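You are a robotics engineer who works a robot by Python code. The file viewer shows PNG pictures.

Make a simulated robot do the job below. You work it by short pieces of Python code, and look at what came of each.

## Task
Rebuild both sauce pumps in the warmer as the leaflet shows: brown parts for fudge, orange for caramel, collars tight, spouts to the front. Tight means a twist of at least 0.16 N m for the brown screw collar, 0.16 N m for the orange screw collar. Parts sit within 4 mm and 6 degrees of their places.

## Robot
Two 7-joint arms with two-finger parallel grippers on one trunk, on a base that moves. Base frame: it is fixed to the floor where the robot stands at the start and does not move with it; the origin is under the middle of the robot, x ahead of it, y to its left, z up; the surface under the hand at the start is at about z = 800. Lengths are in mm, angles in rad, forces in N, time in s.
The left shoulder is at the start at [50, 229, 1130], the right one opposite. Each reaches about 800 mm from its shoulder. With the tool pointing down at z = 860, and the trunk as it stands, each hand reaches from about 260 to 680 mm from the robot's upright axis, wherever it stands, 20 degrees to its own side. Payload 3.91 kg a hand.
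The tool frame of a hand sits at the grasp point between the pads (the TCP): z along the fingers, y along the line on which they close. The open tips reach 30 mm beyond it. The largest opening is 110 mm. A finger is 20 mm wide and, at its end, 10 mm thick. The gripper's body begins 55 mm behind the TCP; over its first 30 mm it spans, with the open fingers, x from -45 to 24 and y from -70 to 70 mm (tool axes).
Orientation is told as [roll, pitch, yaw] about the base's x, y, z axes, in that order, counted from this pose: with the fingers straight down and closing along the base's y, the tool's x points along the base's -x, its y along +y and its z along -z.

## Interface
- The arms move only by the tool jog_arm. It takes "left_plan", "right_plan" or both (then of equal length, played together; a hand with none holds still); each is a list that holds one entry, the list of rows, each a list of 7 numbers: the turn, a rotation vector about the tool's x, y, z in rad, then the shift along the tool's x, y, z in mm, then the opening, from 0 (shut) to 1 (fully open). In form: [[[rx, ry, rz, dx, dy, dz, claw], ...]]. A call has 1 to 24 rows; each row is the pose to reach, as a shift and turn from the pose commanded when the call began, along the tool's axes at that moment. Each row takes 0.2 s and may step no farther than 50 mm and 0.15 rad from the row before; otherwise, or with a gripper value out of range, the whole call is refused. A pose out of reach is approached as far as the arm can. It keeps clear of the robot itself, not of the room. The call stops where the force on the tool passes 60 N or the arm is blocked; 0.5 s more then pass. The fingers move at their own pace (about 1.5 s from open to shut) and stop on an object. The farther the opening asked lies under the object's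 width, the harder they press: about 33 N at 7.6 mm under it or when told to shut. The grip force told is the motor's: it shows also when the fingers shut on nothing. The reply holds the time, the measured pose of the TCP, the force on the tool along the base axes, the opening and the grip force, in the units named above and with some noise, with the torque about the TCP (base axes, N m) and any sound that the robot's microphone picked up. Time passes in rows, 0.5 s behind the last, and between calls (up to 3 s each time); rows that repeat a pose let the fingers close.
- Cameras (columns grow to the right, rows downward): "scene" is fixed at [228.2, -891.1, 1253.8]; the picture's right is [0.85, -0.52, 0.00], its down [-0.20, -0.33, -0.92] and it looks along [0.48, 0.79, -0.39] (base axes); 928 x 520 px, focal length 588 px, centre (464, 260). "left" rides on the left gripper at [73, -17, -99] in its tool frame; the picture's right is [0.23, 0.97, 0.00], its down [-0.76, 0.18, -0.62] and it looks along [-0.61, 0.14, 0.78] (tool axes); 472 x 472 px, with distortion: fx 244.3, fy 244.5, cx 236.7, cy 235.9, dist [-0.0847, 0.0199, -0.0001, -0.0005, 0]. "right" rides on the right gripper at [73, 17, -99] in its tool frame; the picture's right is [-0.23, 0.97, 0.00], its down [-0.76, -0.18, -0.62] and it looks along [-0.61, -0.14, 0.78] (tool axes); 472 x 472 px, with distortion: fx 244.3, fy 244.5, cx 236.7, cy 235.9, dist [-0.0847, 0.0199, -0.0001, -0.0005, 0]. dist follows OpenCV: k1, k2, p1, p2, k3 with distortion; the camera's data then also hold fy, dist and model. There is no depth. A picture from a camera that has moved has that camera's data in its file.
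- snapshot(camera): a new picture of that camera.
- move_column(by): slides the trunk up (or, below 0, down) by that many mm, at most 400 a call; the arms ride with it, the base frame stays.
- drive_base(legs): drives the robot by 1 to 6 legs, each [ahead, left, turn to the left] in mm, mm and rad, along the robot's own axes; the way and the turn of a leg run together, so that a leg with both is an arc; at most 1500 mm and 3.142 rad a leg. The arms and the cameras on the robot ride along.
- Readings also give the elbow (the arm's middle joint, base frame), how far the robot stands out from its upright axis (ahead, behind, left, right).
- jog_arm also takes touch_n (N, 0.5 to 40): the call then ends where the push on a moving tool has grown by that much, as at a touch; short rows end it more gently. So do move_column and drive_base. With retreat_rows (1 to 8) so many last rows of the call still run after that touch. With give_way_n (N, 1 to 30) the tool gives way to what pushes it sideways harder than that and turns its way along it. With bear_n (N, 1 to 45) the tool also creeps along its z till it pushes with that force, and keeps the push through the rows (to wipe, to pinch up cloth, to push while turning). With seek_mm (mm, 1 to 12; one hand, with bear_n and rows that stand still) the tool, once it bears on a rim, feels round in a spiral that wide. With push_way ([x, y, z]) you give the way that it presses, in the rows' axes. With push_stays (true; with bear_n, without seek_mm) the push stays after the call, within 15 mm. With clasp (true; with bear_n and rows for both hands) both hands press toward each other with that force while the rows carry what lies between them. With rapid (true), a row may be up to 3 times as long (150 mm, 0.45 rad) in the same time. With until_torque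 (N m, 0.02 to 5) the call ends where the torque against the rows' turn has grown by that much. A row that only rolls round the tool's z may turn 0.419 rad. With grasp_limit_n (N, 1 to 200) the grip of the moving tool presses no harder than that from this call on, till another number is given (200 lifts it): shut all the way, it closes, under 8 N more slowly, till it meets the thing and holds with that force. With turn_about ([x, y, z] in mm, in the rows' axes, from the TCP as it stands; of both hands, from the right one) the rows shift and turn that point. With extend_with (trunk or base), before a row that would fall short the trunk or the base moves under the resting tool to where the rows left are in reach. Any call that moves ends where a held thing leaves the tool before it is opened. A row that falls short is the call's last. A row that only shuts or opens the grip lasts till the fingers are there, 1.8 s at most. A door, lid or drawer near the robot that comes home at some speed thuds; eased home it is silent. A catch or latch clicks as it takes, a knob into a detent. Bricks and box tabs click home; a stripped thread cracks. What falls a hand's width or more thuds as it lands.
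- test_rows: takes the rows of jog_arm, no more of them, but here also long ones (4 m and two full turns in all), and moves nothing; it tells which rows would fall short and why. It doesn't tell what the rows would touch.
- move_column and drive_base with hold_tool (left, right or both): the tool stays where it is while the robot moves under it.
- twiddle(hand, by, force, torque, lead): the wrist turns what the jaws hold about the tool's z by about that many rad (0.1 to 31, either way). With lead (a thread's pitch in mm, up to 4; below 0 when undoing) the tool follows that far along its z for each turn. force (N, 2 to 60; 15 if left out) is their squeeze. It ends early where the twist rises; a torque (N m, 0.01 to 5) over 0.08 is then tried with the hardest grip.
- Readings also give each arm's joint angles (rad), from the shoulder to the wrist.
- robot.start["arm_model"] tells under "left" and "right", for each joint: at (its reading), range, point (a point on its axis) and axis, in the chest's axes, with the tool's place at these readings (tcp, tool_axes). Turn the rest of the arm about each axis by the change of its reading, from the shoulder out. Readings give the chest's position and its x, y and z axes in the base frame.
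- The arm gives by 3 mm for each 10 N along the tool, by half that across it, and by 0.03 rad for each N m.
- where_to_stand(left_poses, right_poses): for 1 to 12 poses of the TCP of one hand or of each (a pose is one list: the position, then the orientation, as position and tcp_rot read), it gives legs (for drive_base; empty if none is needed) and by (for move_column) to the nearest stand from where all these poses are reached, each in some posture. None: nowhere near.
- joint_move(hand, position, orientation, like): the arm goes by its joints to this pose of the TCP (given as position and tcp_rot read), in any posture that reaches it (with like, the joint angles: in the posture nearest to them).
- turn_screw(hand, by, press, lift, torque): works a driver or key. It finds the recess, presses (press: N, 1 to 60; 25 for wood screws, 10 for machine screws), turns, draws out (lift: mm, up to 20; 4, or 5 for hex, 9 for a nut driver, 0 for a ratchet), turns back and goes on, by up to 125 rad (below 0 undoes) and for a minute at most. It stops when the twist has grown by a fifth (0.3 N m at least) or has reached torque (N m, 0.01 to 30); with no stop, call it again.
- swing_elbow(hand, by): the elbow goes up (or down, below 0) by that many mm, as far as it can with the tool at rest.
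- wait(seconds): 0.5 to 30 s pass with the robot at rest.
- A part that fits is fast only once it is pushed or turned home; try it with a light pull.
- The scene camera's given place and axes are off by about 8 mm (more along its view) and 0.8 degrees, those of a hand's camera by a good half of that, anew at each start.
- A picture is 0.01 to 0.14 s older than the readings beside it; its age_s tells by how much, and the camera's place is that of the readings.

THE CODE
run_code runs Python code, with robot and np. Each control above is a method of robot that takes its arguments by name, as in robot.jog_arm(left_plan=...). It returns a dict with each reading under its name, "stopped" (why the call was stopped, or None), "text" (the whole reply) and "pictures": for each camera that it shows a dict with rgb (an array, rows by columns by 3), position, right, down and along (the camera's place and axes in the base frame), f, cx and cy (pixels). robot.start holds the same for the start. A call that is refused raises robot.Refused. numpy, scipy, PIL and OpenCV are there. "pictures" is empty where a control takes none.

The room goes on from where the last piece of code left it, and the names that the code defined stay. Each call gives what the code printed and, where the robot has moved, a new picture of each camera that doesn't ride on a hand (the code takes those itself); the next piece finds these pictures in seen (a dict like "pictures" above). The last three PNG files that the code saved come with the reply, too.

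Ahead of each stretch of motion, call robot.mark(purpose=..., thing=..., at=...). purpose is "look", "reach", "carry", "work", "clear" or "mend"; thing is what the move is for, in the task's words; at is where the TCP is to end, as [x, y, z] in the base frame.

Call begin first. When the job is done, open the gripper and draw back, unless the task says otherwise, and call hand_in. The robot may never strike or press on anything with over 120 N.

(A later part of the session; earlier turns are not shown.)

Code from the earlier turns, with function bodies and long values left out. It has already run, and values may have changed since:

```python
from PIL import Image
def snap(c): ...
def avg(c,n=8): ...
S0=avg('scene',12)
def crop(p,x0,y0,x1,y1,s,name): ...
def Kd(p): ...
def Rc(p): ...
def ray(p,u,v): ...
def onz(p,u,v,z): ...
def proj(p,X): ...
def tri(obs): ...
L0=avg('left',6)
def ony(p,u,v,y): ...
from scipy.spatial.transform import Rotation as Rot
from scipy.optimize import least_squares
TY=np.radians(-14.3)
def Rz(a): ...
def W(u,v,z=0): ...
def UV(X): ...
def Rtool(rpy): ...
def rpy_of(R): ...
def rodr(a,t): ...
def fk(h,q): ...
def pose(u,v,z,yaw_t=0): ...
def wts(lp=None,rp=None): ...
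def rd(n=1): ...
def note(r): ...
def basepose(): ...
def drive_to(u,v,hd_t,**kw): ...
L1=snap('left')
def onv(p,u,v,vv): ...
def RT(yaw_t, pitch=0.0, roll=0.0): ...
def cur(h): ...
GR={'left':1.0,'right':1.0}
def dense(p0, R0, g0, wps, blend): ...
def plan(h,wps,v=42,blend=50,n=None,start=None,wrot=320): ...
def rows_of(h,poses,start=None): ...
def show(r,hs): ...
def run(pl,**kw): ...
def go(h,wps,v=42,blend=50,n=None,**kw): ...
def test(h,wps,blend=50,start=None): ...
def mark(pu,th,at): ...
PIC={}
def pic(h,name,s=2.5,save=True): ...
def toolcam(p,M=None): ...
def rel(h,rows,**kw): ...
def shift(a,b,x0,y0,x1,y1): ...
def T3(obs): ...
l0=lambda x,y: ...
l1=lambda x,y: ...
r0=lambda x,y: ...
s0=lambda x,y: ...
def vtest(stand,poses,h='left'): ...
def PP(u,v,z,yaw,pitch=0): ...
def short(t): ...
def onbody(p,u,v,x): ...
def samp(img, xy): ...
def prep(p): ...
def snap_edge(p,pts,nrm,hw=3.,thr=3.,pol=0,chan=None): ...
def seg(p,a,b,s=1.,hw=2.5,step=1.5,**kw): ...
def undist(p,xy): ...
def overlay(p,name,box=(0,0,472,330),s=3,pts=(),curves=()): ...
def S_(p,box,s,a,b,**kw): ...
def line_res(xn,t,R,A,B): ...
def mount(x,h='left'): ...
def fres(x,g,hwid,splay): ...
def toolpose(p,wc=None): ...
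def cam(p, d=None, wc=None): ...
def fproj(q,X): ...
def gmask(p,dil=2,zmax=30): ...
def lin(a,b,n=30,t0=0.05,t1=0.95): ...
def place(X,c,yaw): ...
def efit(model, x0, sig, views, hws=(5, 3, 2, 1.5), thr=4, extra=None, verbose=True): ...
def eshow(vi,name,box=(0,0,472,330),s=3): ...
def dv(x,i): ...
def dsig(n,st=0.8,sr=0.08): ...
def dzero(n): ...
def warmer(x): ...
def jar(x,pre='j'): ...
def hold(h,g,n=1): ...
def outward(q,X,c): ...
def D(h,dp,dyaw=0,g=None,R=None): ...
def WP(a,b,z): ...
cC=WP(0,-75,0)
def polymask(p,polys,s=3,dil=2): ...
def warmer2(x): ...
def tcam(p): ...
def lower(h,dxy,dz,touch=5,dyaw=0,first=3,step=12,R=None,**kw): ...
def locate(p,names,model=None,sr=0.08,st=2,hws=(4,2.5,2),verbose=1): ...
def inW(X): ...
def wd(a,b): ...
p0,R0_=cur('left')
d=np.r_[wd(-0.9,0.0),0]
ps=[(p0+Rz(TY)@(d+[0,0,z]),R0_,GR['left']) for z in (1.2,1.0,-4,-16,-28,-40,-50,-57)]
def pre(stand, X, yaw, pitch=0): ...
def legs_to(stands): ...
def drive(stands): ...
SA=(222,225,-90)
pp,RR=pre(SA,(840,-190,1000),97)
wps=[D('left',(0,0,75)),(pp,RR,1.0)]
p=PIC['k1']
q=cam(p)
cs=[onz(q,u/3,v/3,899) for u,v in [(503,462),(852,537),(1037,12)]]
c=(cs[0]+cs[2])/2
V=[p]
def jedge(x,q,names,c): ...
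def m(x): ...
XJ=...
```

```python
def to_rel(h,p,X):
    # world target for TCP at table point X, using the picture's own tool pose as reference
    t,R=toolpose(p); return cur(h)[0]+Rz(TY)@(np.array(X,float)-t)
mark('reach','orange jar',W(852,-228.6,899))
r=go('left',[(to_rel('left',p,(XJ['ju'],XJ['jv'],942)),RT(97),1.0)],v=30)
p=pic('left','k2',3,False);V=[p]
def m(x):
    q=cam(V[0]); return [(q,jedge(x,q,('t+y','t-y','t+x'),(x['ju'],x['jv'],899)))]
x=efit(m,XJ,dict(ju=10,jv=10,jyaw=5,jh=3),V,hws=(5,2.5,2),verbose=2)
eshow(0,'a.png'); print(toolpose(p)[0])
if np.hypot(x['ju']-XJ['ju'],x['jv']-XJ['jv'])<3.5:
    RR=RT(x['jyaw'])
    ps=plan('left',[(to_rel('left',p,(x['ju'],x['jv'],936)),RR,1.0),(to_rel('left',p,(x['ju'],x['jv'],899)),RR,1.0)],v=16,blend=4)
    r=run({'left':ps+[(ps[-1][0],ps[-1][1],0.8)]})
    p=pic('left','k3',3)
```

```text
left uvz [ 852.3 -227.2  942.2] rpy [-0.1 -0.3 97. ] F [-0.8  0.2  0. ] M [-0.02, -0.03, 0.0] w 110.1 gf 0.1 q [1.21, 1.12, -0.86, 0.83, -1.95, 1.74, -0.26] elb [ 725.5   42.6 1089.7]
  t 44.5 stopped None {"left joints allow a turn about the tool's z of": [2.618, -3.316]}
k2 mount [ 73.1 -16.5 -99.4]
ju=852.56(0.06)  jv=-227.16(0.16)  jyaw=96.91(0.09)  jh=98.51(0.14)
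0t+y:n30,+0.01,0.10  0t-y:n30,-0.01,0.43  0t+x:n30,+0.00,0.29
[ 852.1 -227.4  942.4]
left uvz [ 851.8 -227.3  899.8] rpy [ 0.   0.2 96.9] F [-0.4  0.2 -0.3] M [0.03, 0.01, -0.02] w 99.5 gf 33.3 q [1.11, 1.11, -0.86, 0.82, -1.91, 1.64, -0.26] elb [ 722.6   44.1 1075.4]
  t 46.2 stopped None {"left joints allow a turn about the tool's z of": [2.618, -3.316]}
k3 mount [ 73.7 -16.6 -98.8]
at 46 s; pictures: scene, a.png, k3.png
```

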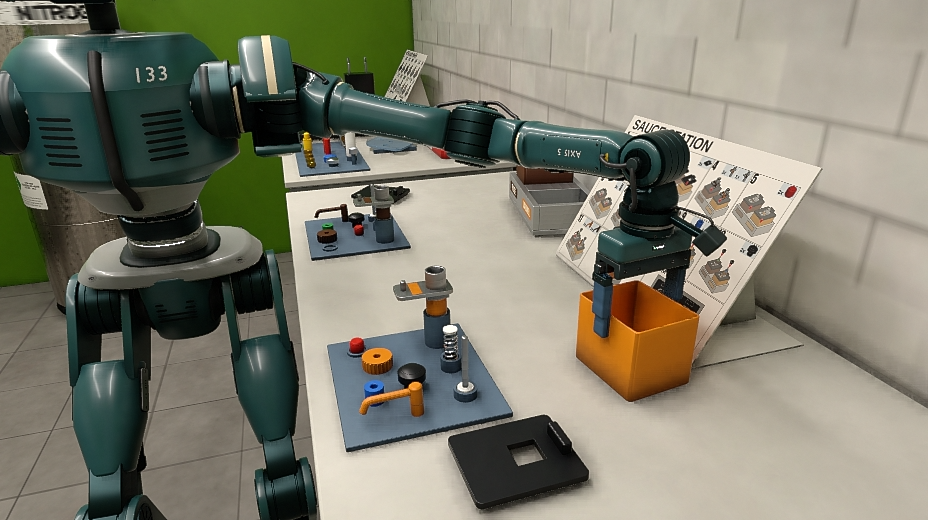

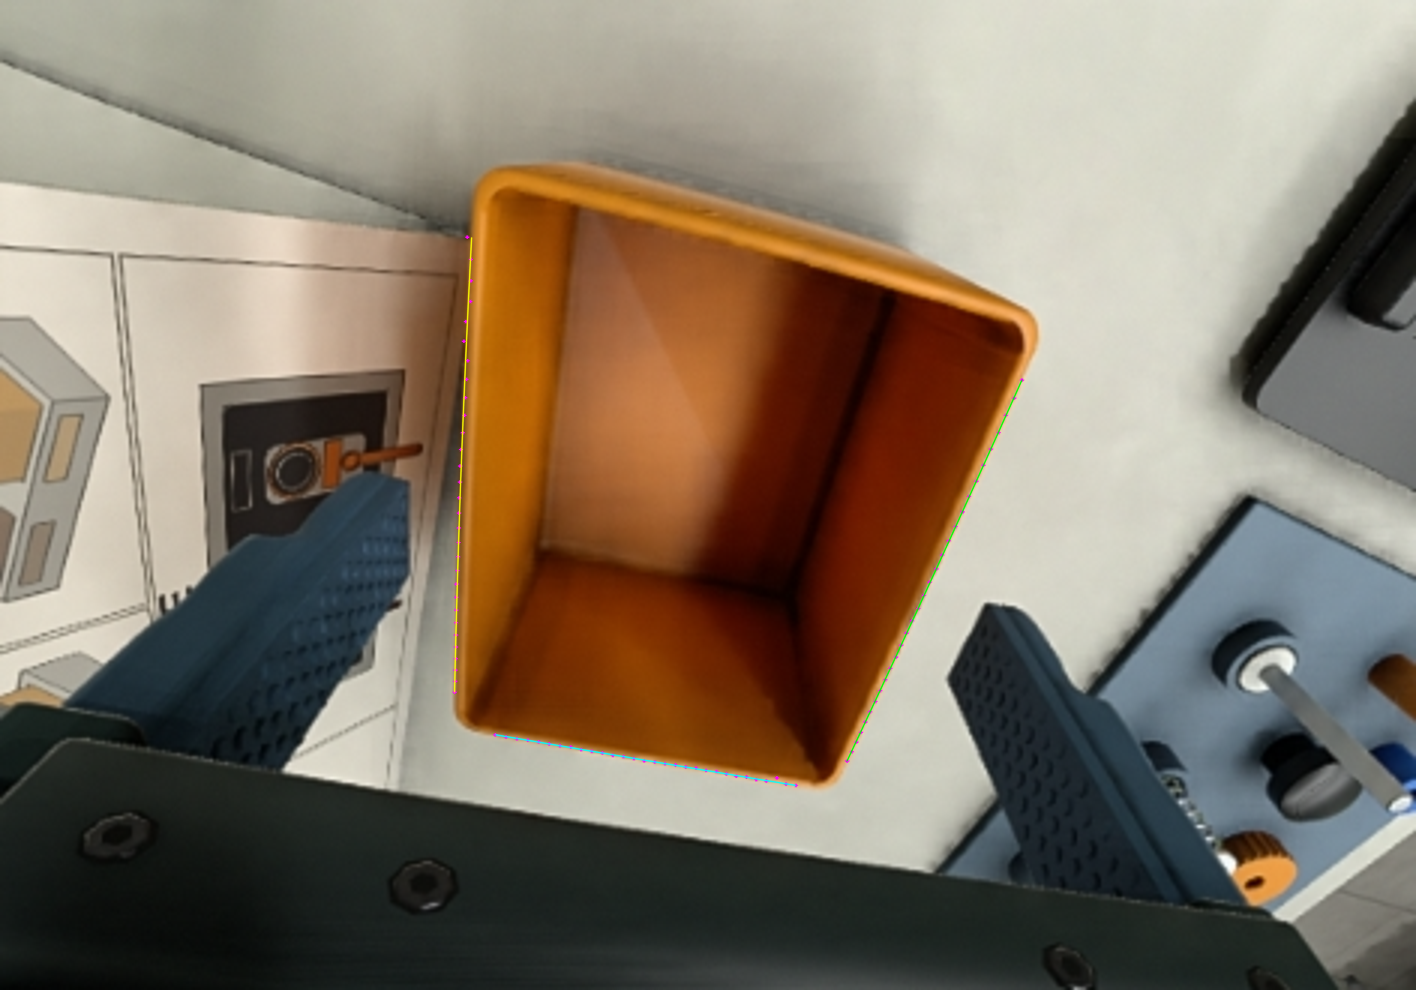

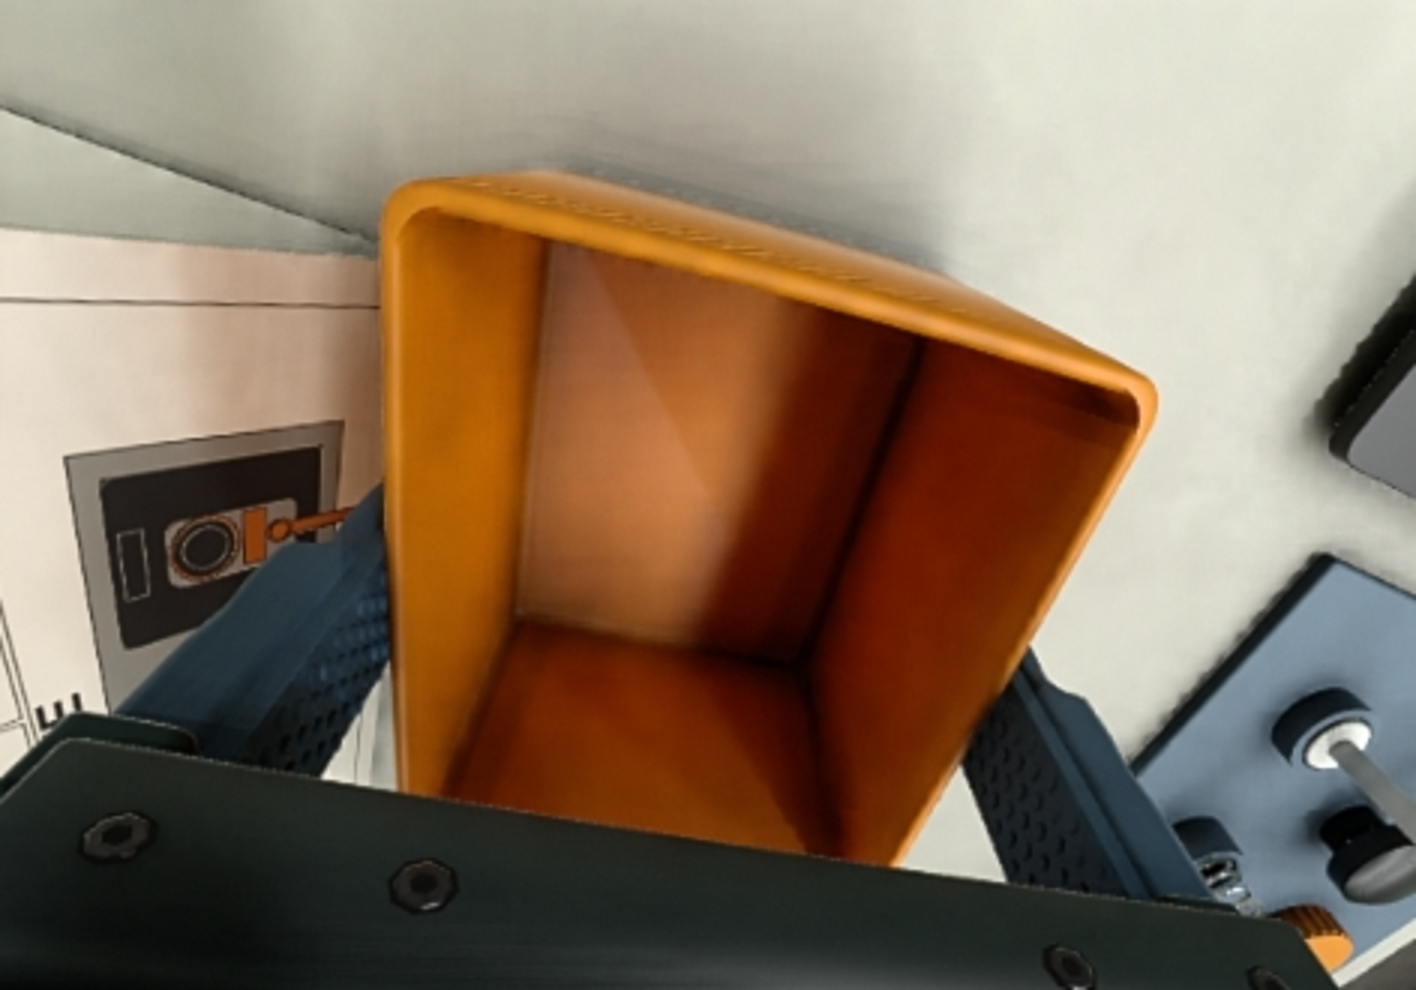

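```python
mark('carry','orange jar',W(cC[0],cC[1],916))
wps=[D('left',(-8,5,85)),(W(850,250,992),RT(150),None),(W(cC[0],cC[1],990),RT(168.8),None),(W(cC[0],cC[1],975),RT(168.8),None)]
test('left',wps,blend=(50,90,12))
r=go('left',wps,v=45,blend=(50,90,12))
p=pic('left','k4',3)
```

```text
20 every row is in reach
left uvz [1012.8  324.1  973.2] rpy [  0.2   0.  169.1] F [-0.4 -0.3 -1.2] M [-0.01, -0.0, -0.03] w 99.5 gf 33.0 q [1.38, 2.2, -1.55, 0.78, -1.4, 1.56, -0.04] elb [ 712.8  349.2 1165. ]
  t 50.5 stopped None {"left joints allow a turn about the tool's z of": [2.967, -3.142]}
k4 mount [ 72.5 -15.5 -97.3]
at 50 s; pictures: scene, k4.png
```

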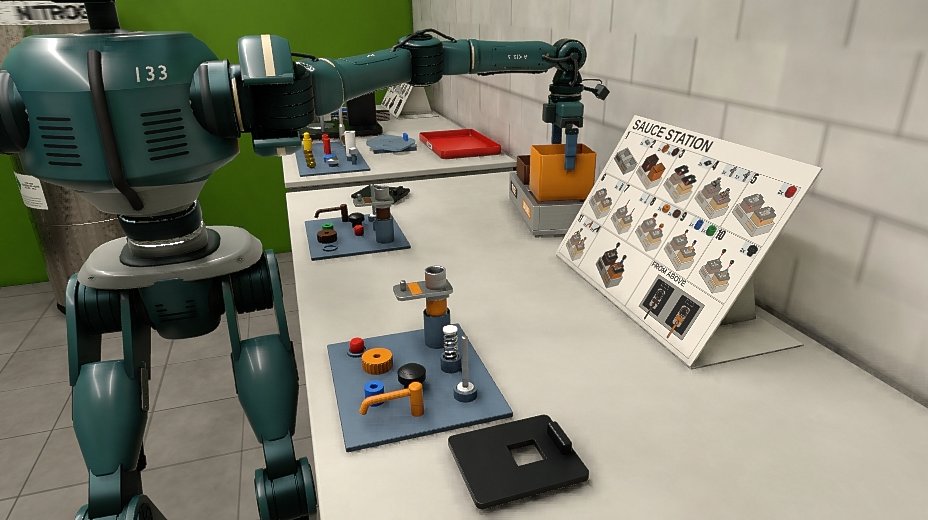

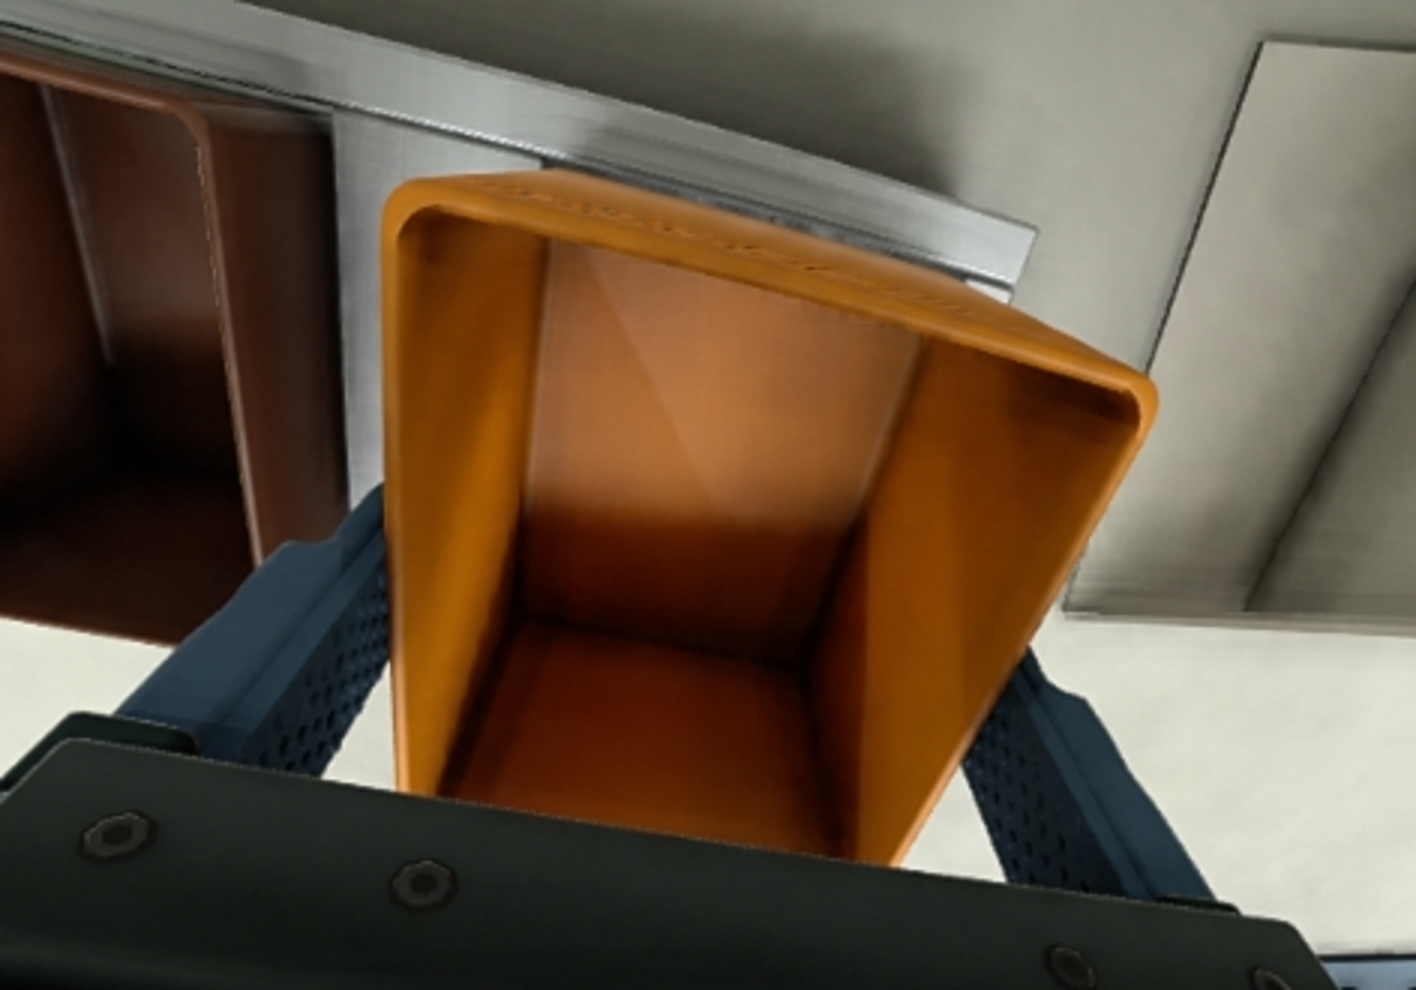

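```python
def warmer3(x):
    E=warmer2(x);h=x['wd']/2;o=x['dw']/2+x['ww'];P_=lambda X:place(X,(x['wu'],x['wv']),x['wyaw']);z=x['zt']
    E['back_out']=P_(lin((h+x['rim'],-o-x['sr'],z),(h+x['rim'],o+x['sr'],z),70,0.02,0.98))
    E['left_out1']=P_(lin((h+x['rim'],o+x['sr'],z),(h,o+x['sr'],z),10,0.15,0.85))
    E['right_out1']=P_(lin((h+x['rim'],-o-x['sr'],z),(h,-o-x['sr'],z),10,0.15,0.85))
    return E
p=PIC['k4'];p['mask']=polymask(p,[[(380,210),(410,178),(565,168),(965,278),(1160,385),(893,865),(395,795)]],dil=1)
t,R=locate(p,['back_out','right_out1','divl'],warmer3,st=1.2,verbose=2); eshow(0,'a.png',(0,0,400,200),3.5)
V=[dict(p,mask=gmask(p))]
def m(x):
    q=tcam(p); return [(q,jedge(x,q,('t+y','t-y','b-x'),(0,0,-20)))]
xj=efit(m,dict(ju=0,jv=0,jz=-100,jyaw=0,jl=119,jw=100,jh=99,jt=3),dict(ju=3,jv=1,jyaw=1,jz=3),V,hws=(4,2.5,2),verbose=2)
print(inW(t),inW(t+R@[0,0,100]),np.degrees(rpy_of(R)),'edge',inW(t+R@[59.5-xj['ju'],xj['jv'],-xj['jz']]))
```

```text
d0x=-2.27(0.16)  d0y=1.80(0.21)  d0z=1.58(0.20)  d0a=0.02(0.08)  d0b=0.02(0.08)  d0c=-0.07(0.05)
0back_out:n40,-0.02,0.45  0right_out1:n10,-0.03,0.13  0divl:n24,-0.05,0.14
ju=-0.17(0.08)  jv=-0.01(0.06)  jz=-99.41(0.10)  jyaw=-0.09(0.09)
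0t+y:n15,-0.03,0.19  0t-y:n14,-0.01,0.10  0b-x:n29,+0.07,0.70
[ -0.6 -74.  973.9] [ -0.7 -74.1 873.9] [  0.1  -0.  169. ] edge [ 59.  -73.9 874.5]
at 50 s; pictures: a.png
```

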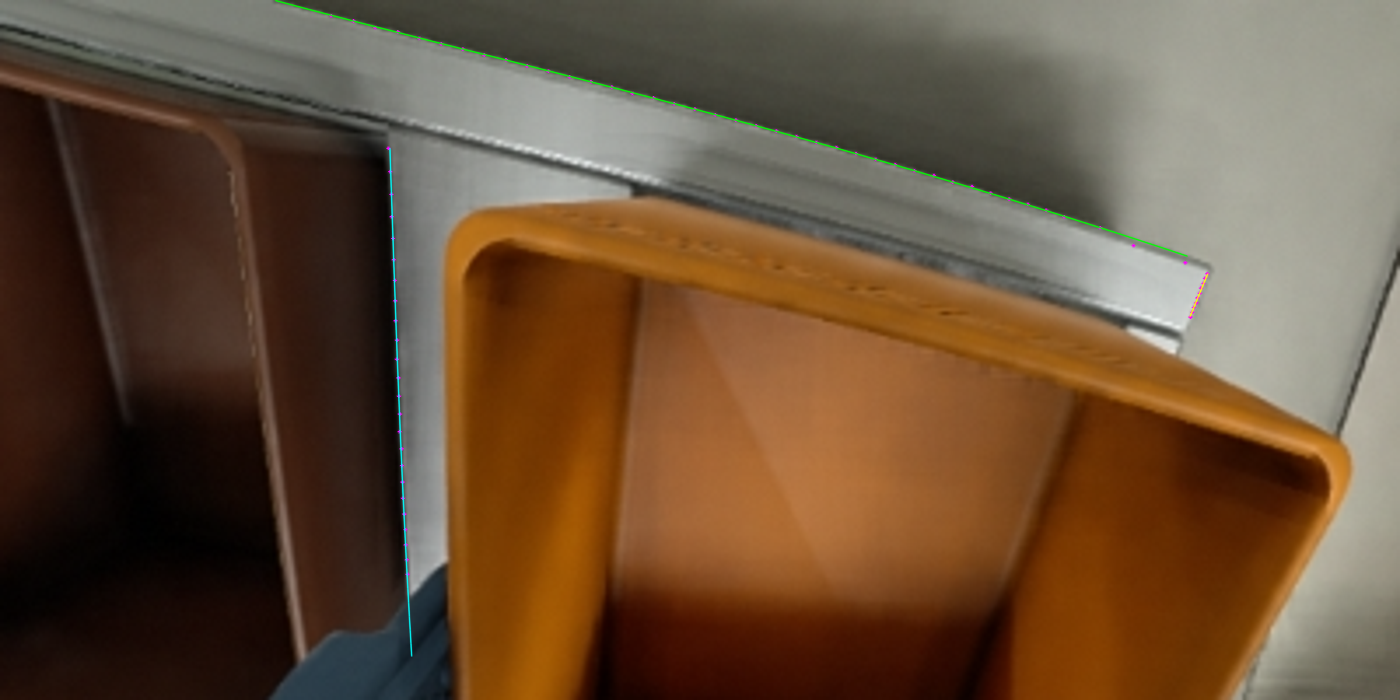

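```python
import matplotlib
matplotlib.use('Agg')
import matplotlib.pyplot as plt
fig,ax=plt.subplots(3,1,figsize=(12,9))
for a,(nm,z) in zip(ax,(('j6',98),('j7',98),('k4',102))):
    p=PIC[nm];q=toolcam(p);xs=np.arange(54,80,0.1)
    pr=np.mean([samp(prep(p),fproj(q,np.c_[xs,xs*0+y,xs*0+z])) for y in np.linspace(-30,30,25)],0)
    for c in range(3): a.plot(xs,pr[:,c],'rgb'[c])
    a.set_title(nm);a.set_xticks(np.arange(54,80));a.grid()
plt.tight_layout();plt.savefig('a.png')
```

```text
Traceback (most recent call last):
  File "code47", line 2, in <module>
    import matplotlib
ModuleNotFoundError: No module named 'matplotlib'
at 50 s; pictures: none, as the robot has not moved
```

```python
xs=np.arange(57,78,0.5)
print('    ',' '.join(f'{x:4.1f}' for x in xs))
for nm,z in (('j6',98),('j7',98),('k4',102)):
    p=PIC[nm];q=toolcam(p)
    pr=np.mean([samp(prep(p),fproj(q,np.c_[xs,xs*0+y,xs*0+z])) for y in np.linspace(-30,30,25)],0)
    for c in (0,2): print(nm,'rgb'[c],' '.join(f'{x:4.0f}' for x in pr[:,c]))
```

```text
57.0 57.5 58.0 58.5 59.0 59.5 60.0 60.5 61.0 61.5 62.0 62.5 63.0 63.5 64.0 64.5 65.0 65.5 66.0 66.5 67.0 67.5 68.0 68.5 69.0 69.5 70.0 70.5 71.0 71.5 72.0 72.5 73.0 73.5 74.0 74.5 75.0 75.5 76.0 76.5 77.0 77.5
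j6 r   94  100  103  104  107  113  121  133  144  142  124  138  174  178  176  177  176  177  179  181  181  182  184  184  185  185  186  186  186  186  187  187  187  207  224  182  146  155  159  159  160  161
j6 b   37   46   53   57   64   74   86  102  117  120  108  130  173  180  179  180  179  180  183  184  184  185  186  187  187  188  189  189  189  189  190  190  190  210  226  181  141  148  150  150  150  151
j7 r   95  101  105  106  109  114  122  134  145  145  117   67   41   51   69  121  170  182  182  183  183  184  186  187  187  188  188  188  188  188  189  191  192  193  193  192  191  205  227  192  151  158
j7 b   37   47   54   58   65   74   86  102  117  121   97   54   33   46   67  121  172  185  184  185  186  187  188  189  190  190  190  191  191  191  192  194  195  196  196  195  194  208  230  192  147  151
k4 r  156  157  153  140  117   96   87   87   93   89   77   82  102  108  105  107  114  116  116  116  114  112  109  108  110  116  123  127  128  128  128  128  125  126  120   81   57   57   58   60   62   64
k4 b   64   71   74   74   71   71   76   83   90   85   72   76   94  100   96   99  105  108  108  108  106  104  101  100  102  108  115  119  120  120  121  120  117  118  112   73   48   47   48   49   52   53
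at 50 s; pictures: none, as the robot has not moved
```

```python
r=lower('left',wd(1.5,-0.9),62,touch=6,dyaw=-0.1,first=1.5)
p=pic('left','k5',2)
```

```text
left uvz [1013.   322.2  968.9] rpy [  0.2   0.  169.1] F [-0.   0.2 -1.2] M [0.0, 0.0, 0.05] w 99.5 gf 33.3 q [1.38, 2.2, -1.56, 0.78, -1.39, 1.55, -0.05] elb [ 713.   346.9 1164.2]
  t 51.6 stopped stopped in row 2 (left hand): the force on the tool changed by as much as was asked; the commanded pose now lies on the row's line, as far along as the tool got {"left joints allow a turn about the tool's z of": [2.967, -3.142], 'stopped in row 2 (left hand)': "the force on the tool changed by as much as was asked; the commanded pose now lies on the row's line, as far along as the tool got"}
k5 mount [ 74.  -18.  -98.8]
at 52 s; pictures: scene, k5.png
```

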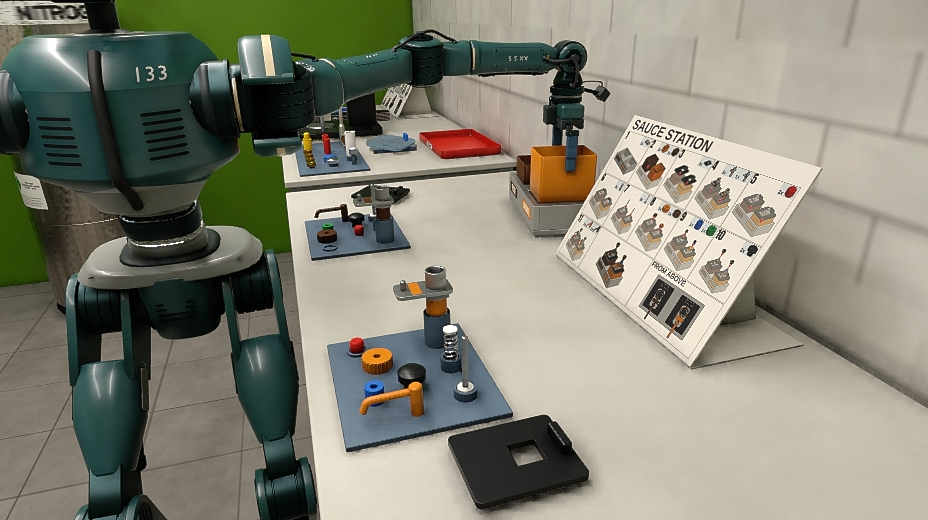

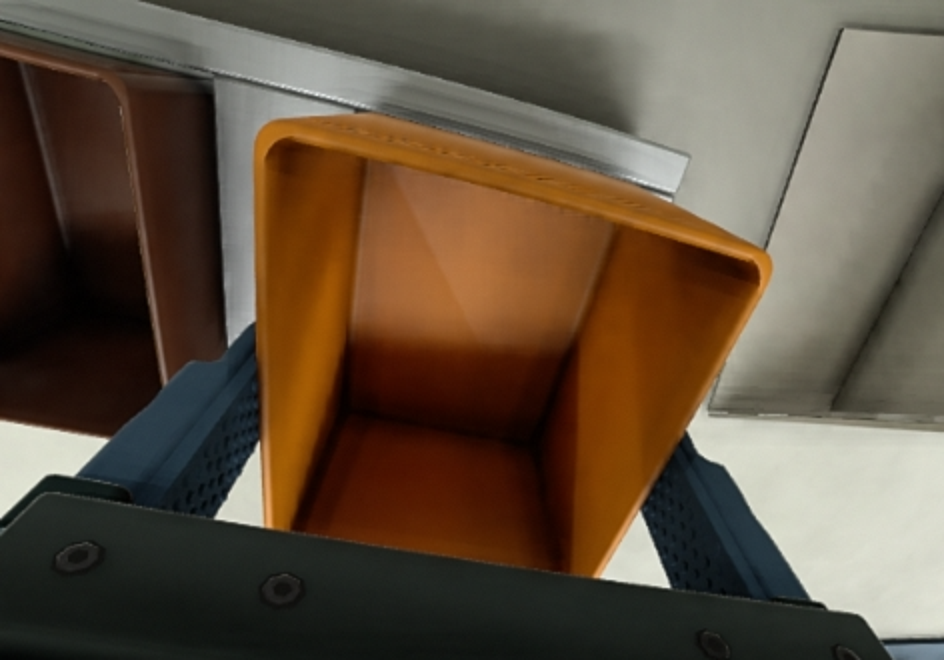

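```python
p=PIC['k5'];p['mask']=PIC['k4']['mask']
t,R=locate(p,['back_out','right_out1','divl'],warmer3,st=1.2,verbose=2)
print(inW(t),inW(t+R@[0,0,100]),np.degrees(rpy_of(R)))
for nm,z in (('k5',100),):
    p=PIC[nm];q=toolcam(p)
    print('    ',' '.join(f'{x:4.1f}' for x in xs))
    for y0 in (-35,0,35):
        pr=np.mean([samp(prep(p),fproj(q,np.c_[xs,xs*0+y,xs*0+z])) for y in np.linspace(y0-8,y0+8,12)],0)
        for c in (0,2): print(nm,'rgb'[c],' '.join(f'{x:4.0f}' for x in pr[:,c]))
def rect(p,z,box,s,name):
    q=toolcam(p);x0,x1,y0,y1=box
    X,Y=np.meshgrid(np.arange(x1,x0,-1/s),np.arange(y0,y1,1/s),indexing='ij')
    im=samp(prep(p),fproj(q,np.c_[X.ravel(),Y.ravel(),X.ravel()*0+z])).reshape(X.shape+(3,))
    im=np.clip(im,0,255).astype(np.uint8)
    for y in np.arange(np.ceil(y0/10)*10,y1,10): im[:8,int((y-y0)*s)]=(255,0,0)
    return im
Image.fromarray(np.vstack([rect(PIC[n],z,(48,80,-70,70),10,'') for n,z in (('j7',98),('k5',100),('j8',46))])).save('a.png')
```

```text
d0x=-2.52(0.15)  d0y=1.18(0.21)  d0z=1.77(0.20)  d0a=0.01(0.08)  d0b=0.02(0.08)  d0c=-0.02(0.04)
0back_out:n42,+0.00,0.44  0right_out1:n10,-0.00,0.13  0divl:n24,-0.02,0.15
[  0.6 -75.2 970.5] [  0.6 -75.4 870.5] [  0.1  -0.  168.9]
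     57.0 57.5 58.0 58.5 59.0 59.5 60.0 60.5 61.0 61.5 62.0 62.5 63.0 63.5 64.0 64.5 65.0 65.5 66.0 66.5 67.0 67.5 68.0 68.5 69.0 69.5 70.0 70.5 71.0 71.5 72.0 72.5 73.0 73.5 74.0 74.5 75.0 75.5 76.0 76.5 77.0 77.5
k5 r  154  155  152  140  114   97   92   83   78   80   76   80   99  105  103  107  113  113  113  112  110  108  107  109  112  118  124  126  126  125  124  128  118   75   57   58   59   60   63   64   64   66
k5 b   60   66   68   67   59   63   76   75   72   74   70   74   91   98   96  100  105  106  105  104  102  101  100  102  106  111  117  119  119  118  117  121  111   67   47   48   49   50   53   54   54   56
k5 r  151  153  150  137  116  106  100   87   79   78   73   77   96  105  103  106  113  114  112  110  108  105  102  101  105  110  116  121  122  121  120  123  106   66   53   55   56   57   60   61   62   64
k5 b   62   69   74   72   68   77   85   79   72   71   66   69   88   96   94   97  104  105  103  101   99   96   93   92   96  101  107  112  113  112  111  114   97   57   43   45   46   47   50   51   52   54
k5 r  153  155  150  136  118  111  110  105   99  100  101  106  121  131  134  138  144  146  146  147  147  147  147  146  148  150  154  159  160  154  135  124  104   77   73   76   77   80   83   85   88   91
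k5 b   69   76   79   76   75   86   98   99   95   96   97  101  116  126  129  134  140  142  143  143  144  144  144  144  145  148  151  156  157  150  130  118   97   69   63   65   66   69   72   74   77   80
at 52 s; pictures: a.png
```

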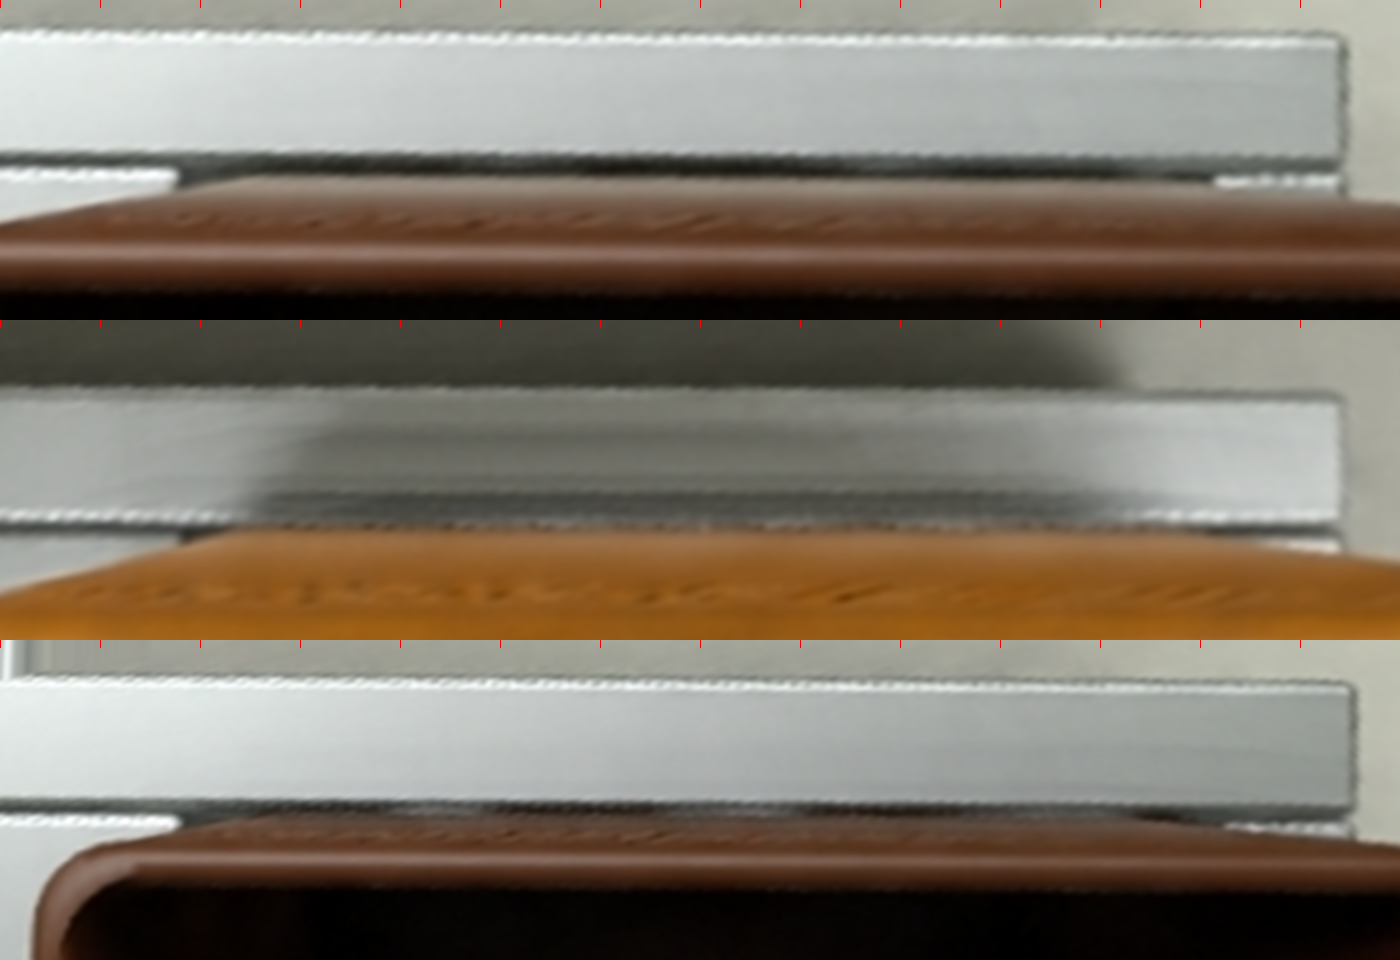

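```python
p0,R0_=cur('left'); d=np.r_[wd(-0.55,0.1),0];R1=Rz(np.radians(-0.3))@R0_
ps=[(p0+Rz(TY)@(d+[0,0,z]),R1,GR['left']) for z in (1.0,0.5,-4,-16,-28,-40,-50,-57)]
r=run({'left':ps},touch_n=7)
p=pic('left','k6',2)
```

```text
left uvz [1011.8  324.3  915.3] rpy [  0.1   0.1 168.4] F [0.9 0.  2.2] M [0.04, 0.05, 0.0] w 99.5 gf 32.5 q [1.51, 2.2, -1.73, 0.8, -1.4, 1.45, -0.05] elb [ 714.4  349.1 1137.8]
  t 54.7 stopped None {"left joints allow a turn about the tool's z of": [2.967, -3.142]}
k6 mount [ 72.2 -17.4 -98.4]
at 55 s; pictures: scene, k6.png
```

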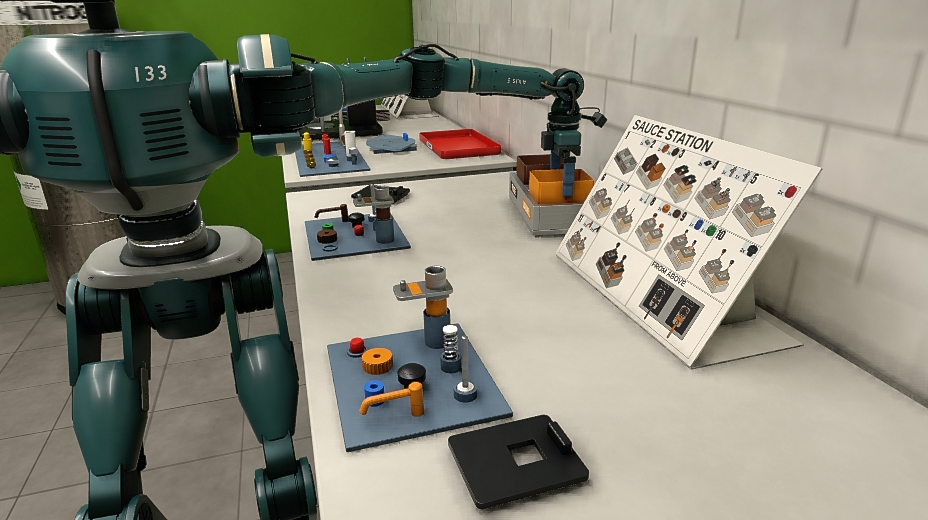

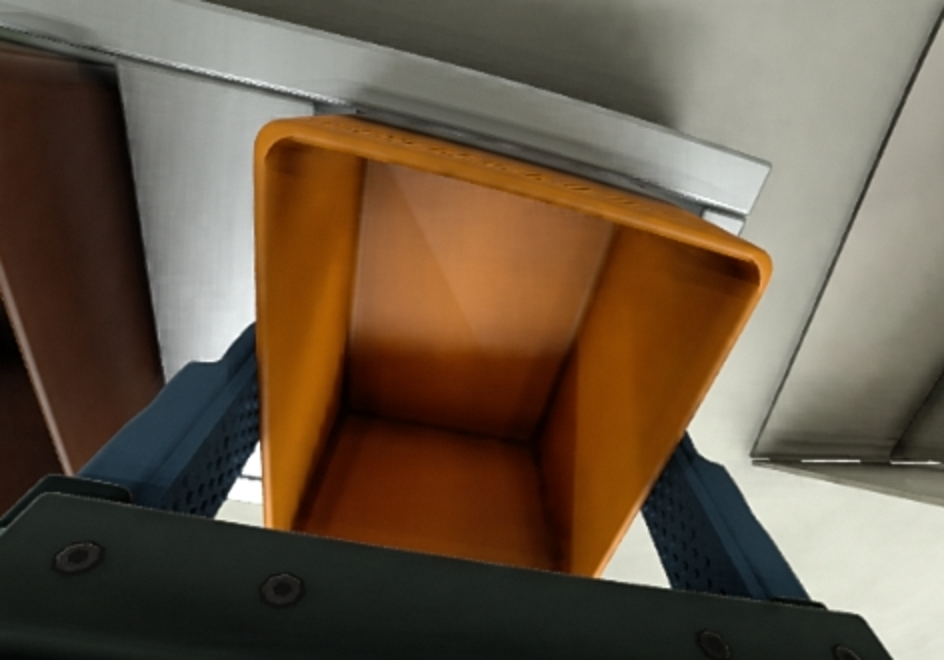

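```python
def scam(x):
    q=dict(f=587.8,fy=587.8,cx=464.,cy=260.,dist=np.zeros(5))
    R=Rz(-TY)@Rot.from_matrix(Rc(S0)).as_matrix()@Rot.from_rotvec(np.radians(x[3:6])).as_matrix()
    q['position']=UV(S0['position'])+x[:3];q['right'],q['down'],q['along']=R.T; return q
qk1,qk2,qL1=cam(PIC['k1']),cam(PIC['k2']),cam(L1)
t3=onz(qk2,1252/3,497/3,805); print('tray corner',t3,onz(qk1,1237/3,321/3,805),tri([(qk2,1252/3,497/3),(qk1,1237/3,321/3)]))
JO=lambda a,b,z: place([[a,b,z]],(852.4,-227.8),97)[0]
pts=[(WP(-75,-140,868.6),(495+460/12,160+555/12)),(WP(-75,140,868.6),(495+172/12,160+150/12)),(WP(75,140,868.6),(495+870/12,160+120/12)),
 (JO(-59,49,899),(545+465/5,105+1140/5)),(JO(59,49,899),(545+180/5,105+945/5)),(JO(59,-49,899),(545+465/5,105+878/5)),(JO(-59,-49,899),(545+772/5,105+1055/5)),
 (t3,(310+1014/5,250+812/5)),(onz(qL1,650/2.5,232/2.5,805),(310.,255.5)),(onz(qL1,938/2.5,386/2.5,805),(300+553/5,130+583/5)),(onz(cam(L0),27,102,805),(310+85/5,250+478/5))]
f=lambda x: np.r_[(fproj(scam(x),np.array([a for a,b in pts]))-np.array([b for a,b in pts])).ravel()/0.6,x[:3]/10,x[3:]/1.]
s=least_squares(f,np.zeros(6),loss='soft_l1');print(s.x,(f(s.x)[:-6]*0.6).reshape(-1,2).round(1).tolist())
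QS=scam(s.x)
print('lid',[onz(QS,310+u/5,250+v/5,812) for u,v in [(682,935),(1185,813),(1402,1120),(845,1280)]])
print('hole',[onz(QS,310+u/5,250+v/5,812) for u,v in [(985,976),(1118,945),(1185,1042),(1045,1082)]])
print('tab',[onz(QS,310+u/5,250+v/5,828) for u,v in [(1190,868),(1228,855),(1310,965),(1272,985)]])
qj=cam(PIC['j1']);print('brown lid',[onz(qj,u/3,v/3,812) for u,v in [(1272,636),(1338,806),(1383,645),(1395,695)]],[onz(QS,300+u/5,130+v/5,812) for u,v in [(255,328),(552,295),(465,365),(350,275)]])
crop(S0,435,405,600,515,8,'a.png')
crop(PIC['k2'],390,20,472,180,7,'b.png')
```

```text
tray corner [ 665.9 -271.5  805. ] [ 665.8 -271.8  805. ] (array([ 666.6, -271.6,  805.9]), [array([ 0.2, -0. ]), array([-0.2,  0. ])])
[-0.7 -1.2  2.6 -0.5 -0.1  0.7] [[-0.4, 0.4], [0.1, -0.1], [-0.3, 0.1], [-0.5, 0.8], [-1.2, -0.6], [0.0, -0.7], [1.3, 0.4], [1.9, 0.1], [2.3, 2.3], [0.1, -1.2], [-0.7, -0.7]]
lid [array([ 573.3, -296.3,  812. ]), array([ 698.7, -292. ,  812. ]), array([ 699.2, -397.3,  812. ]), array([ 576.4, -401.9,  812. ])]
hole [array([ 633.2, -330. ,  812. ]), array([ 665. , -329.8,  812. ]), array([ 666.3, -362.5,  812. ]), array([ 633.4, -364.3,  812. ])]
tab [array([ 682.3, -328.6,  828. ]), array([ 692.3, -327.2,  828. ]), array([ 693.2, -365.6,  828. ]), array([ 682.8, -368.7,  828. ])]
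brown lid [array([750.8, 675.8, 812. ]), array([647.7, 754.8, 812. ]), array([698.8, 669.2, 812. ]), array([672.6, 690.1, 812. ])] [array([590.3, 673.1, 812. ]), array([748.4, 679.8, 812. ]), array([681.1, 574.9, 812. ]), array([652.4, 755. , 812. ])]
at 55 s; pictures: a.png, b.png
```

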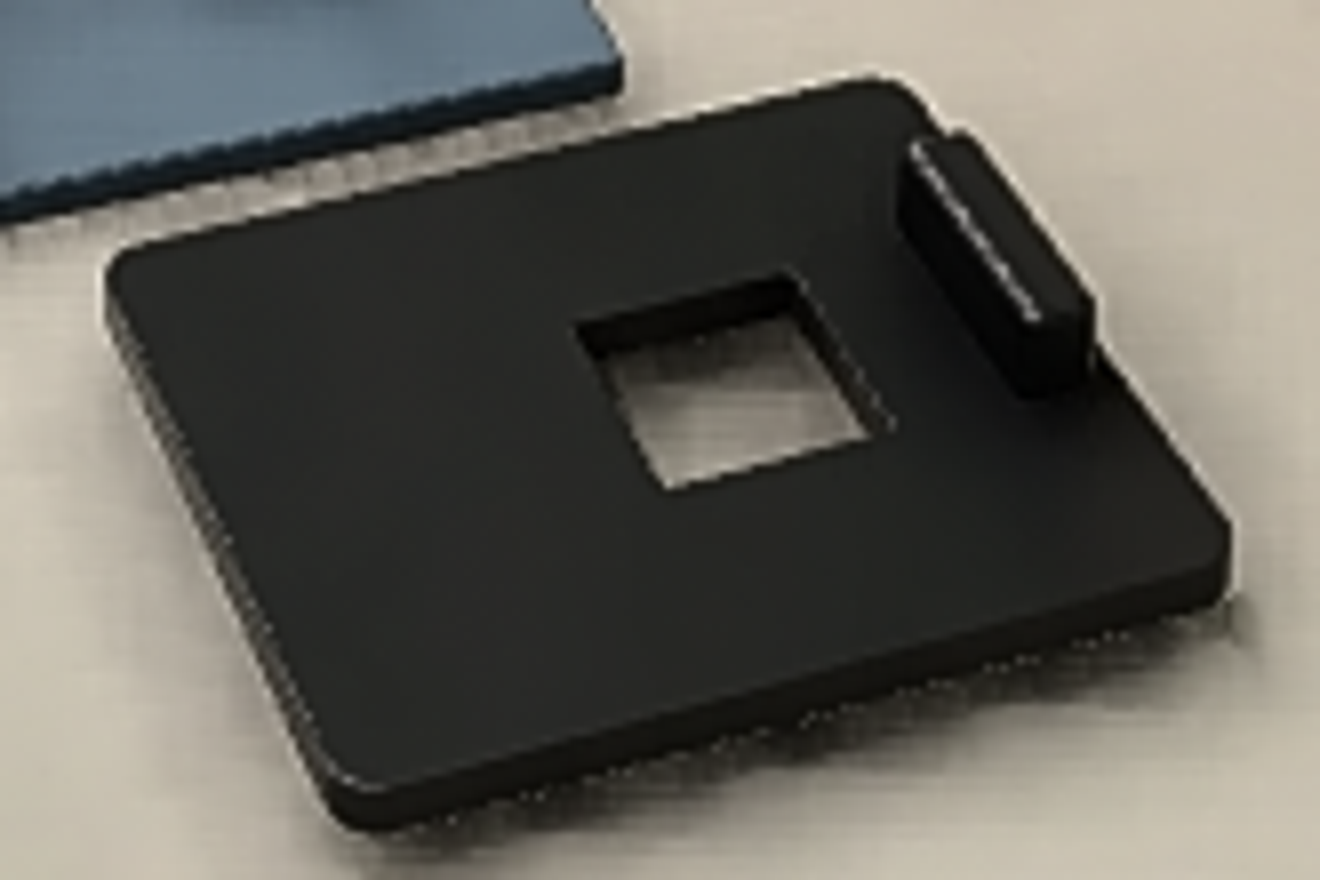

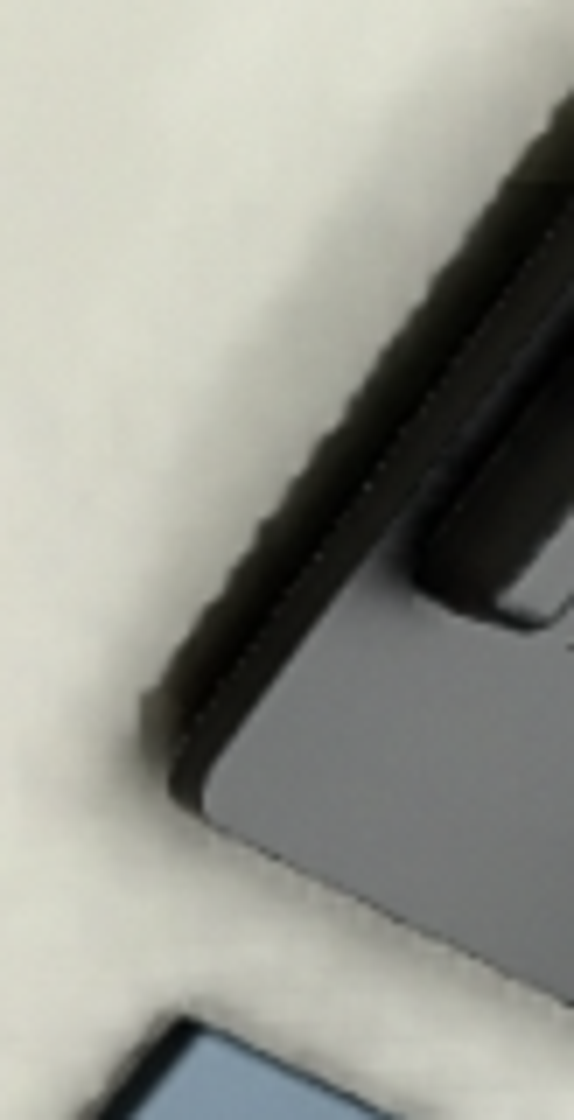

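```python
mark('clear','orange jar',W(1011,324,980))
r=rel('left',[[0,0,0,0,0,0,1.0]])
mark('reach','lid for the caramel pump',W(637,-347,833))
wps=[D('left',(0,0,70)),(W(840,240,990),RT(170),1),(W(740,-250,960),RT(179),1),(W(637,-347,900),RT(181.5),1),(W(637,-347,866),RT(181.5),1)]
test('left',wps,blend=(25,90,80,25))
r=go('left',wps,v=46,blend=(25,90,80,25))
p=pic('left','l1',3)
```

```text
left uvz [1012.2  323.5  913.6] rpy [  0.1   0.1 168.3] F [ 0.3 -0.2  0.4] M [0.01, -0.03, -0.01] w 109.8 gf 0.0 q [1.51, 2.2, -1.73, 0.8, -1.4, 1.44, -0.05] elb [ 712.9  351.5 1140.8]
  t 55.7 stopped None {'left_mean force': [0.4, 0.24, 0.59], 'right_mean force': [0.11, -0.24, 0.09], "left joints allow a turn about the tool's z of": [2.967, -3.142]}
24 every row is in reach
left uvz [ 638.5 -347.7  866.5] rpy [   0.1    0.1 -178.5] F [-0.2  0.5 -1.2] M [0.02, -0.0, -0.02] w 109.8 gf 0.0 q [1.34, 0.76, -1.35, 0.88, -1.74, 1.51, 1.7] elb [ 651.2  -52.3 1078.2]
  t 60.5 stopped None {"left joints allow a turn about the tool's z of": [4.712, -1.222]}
l1 mount [ 74.3 -17.3 -97.9]
at 61 s; pictures: scene, l1.png
```

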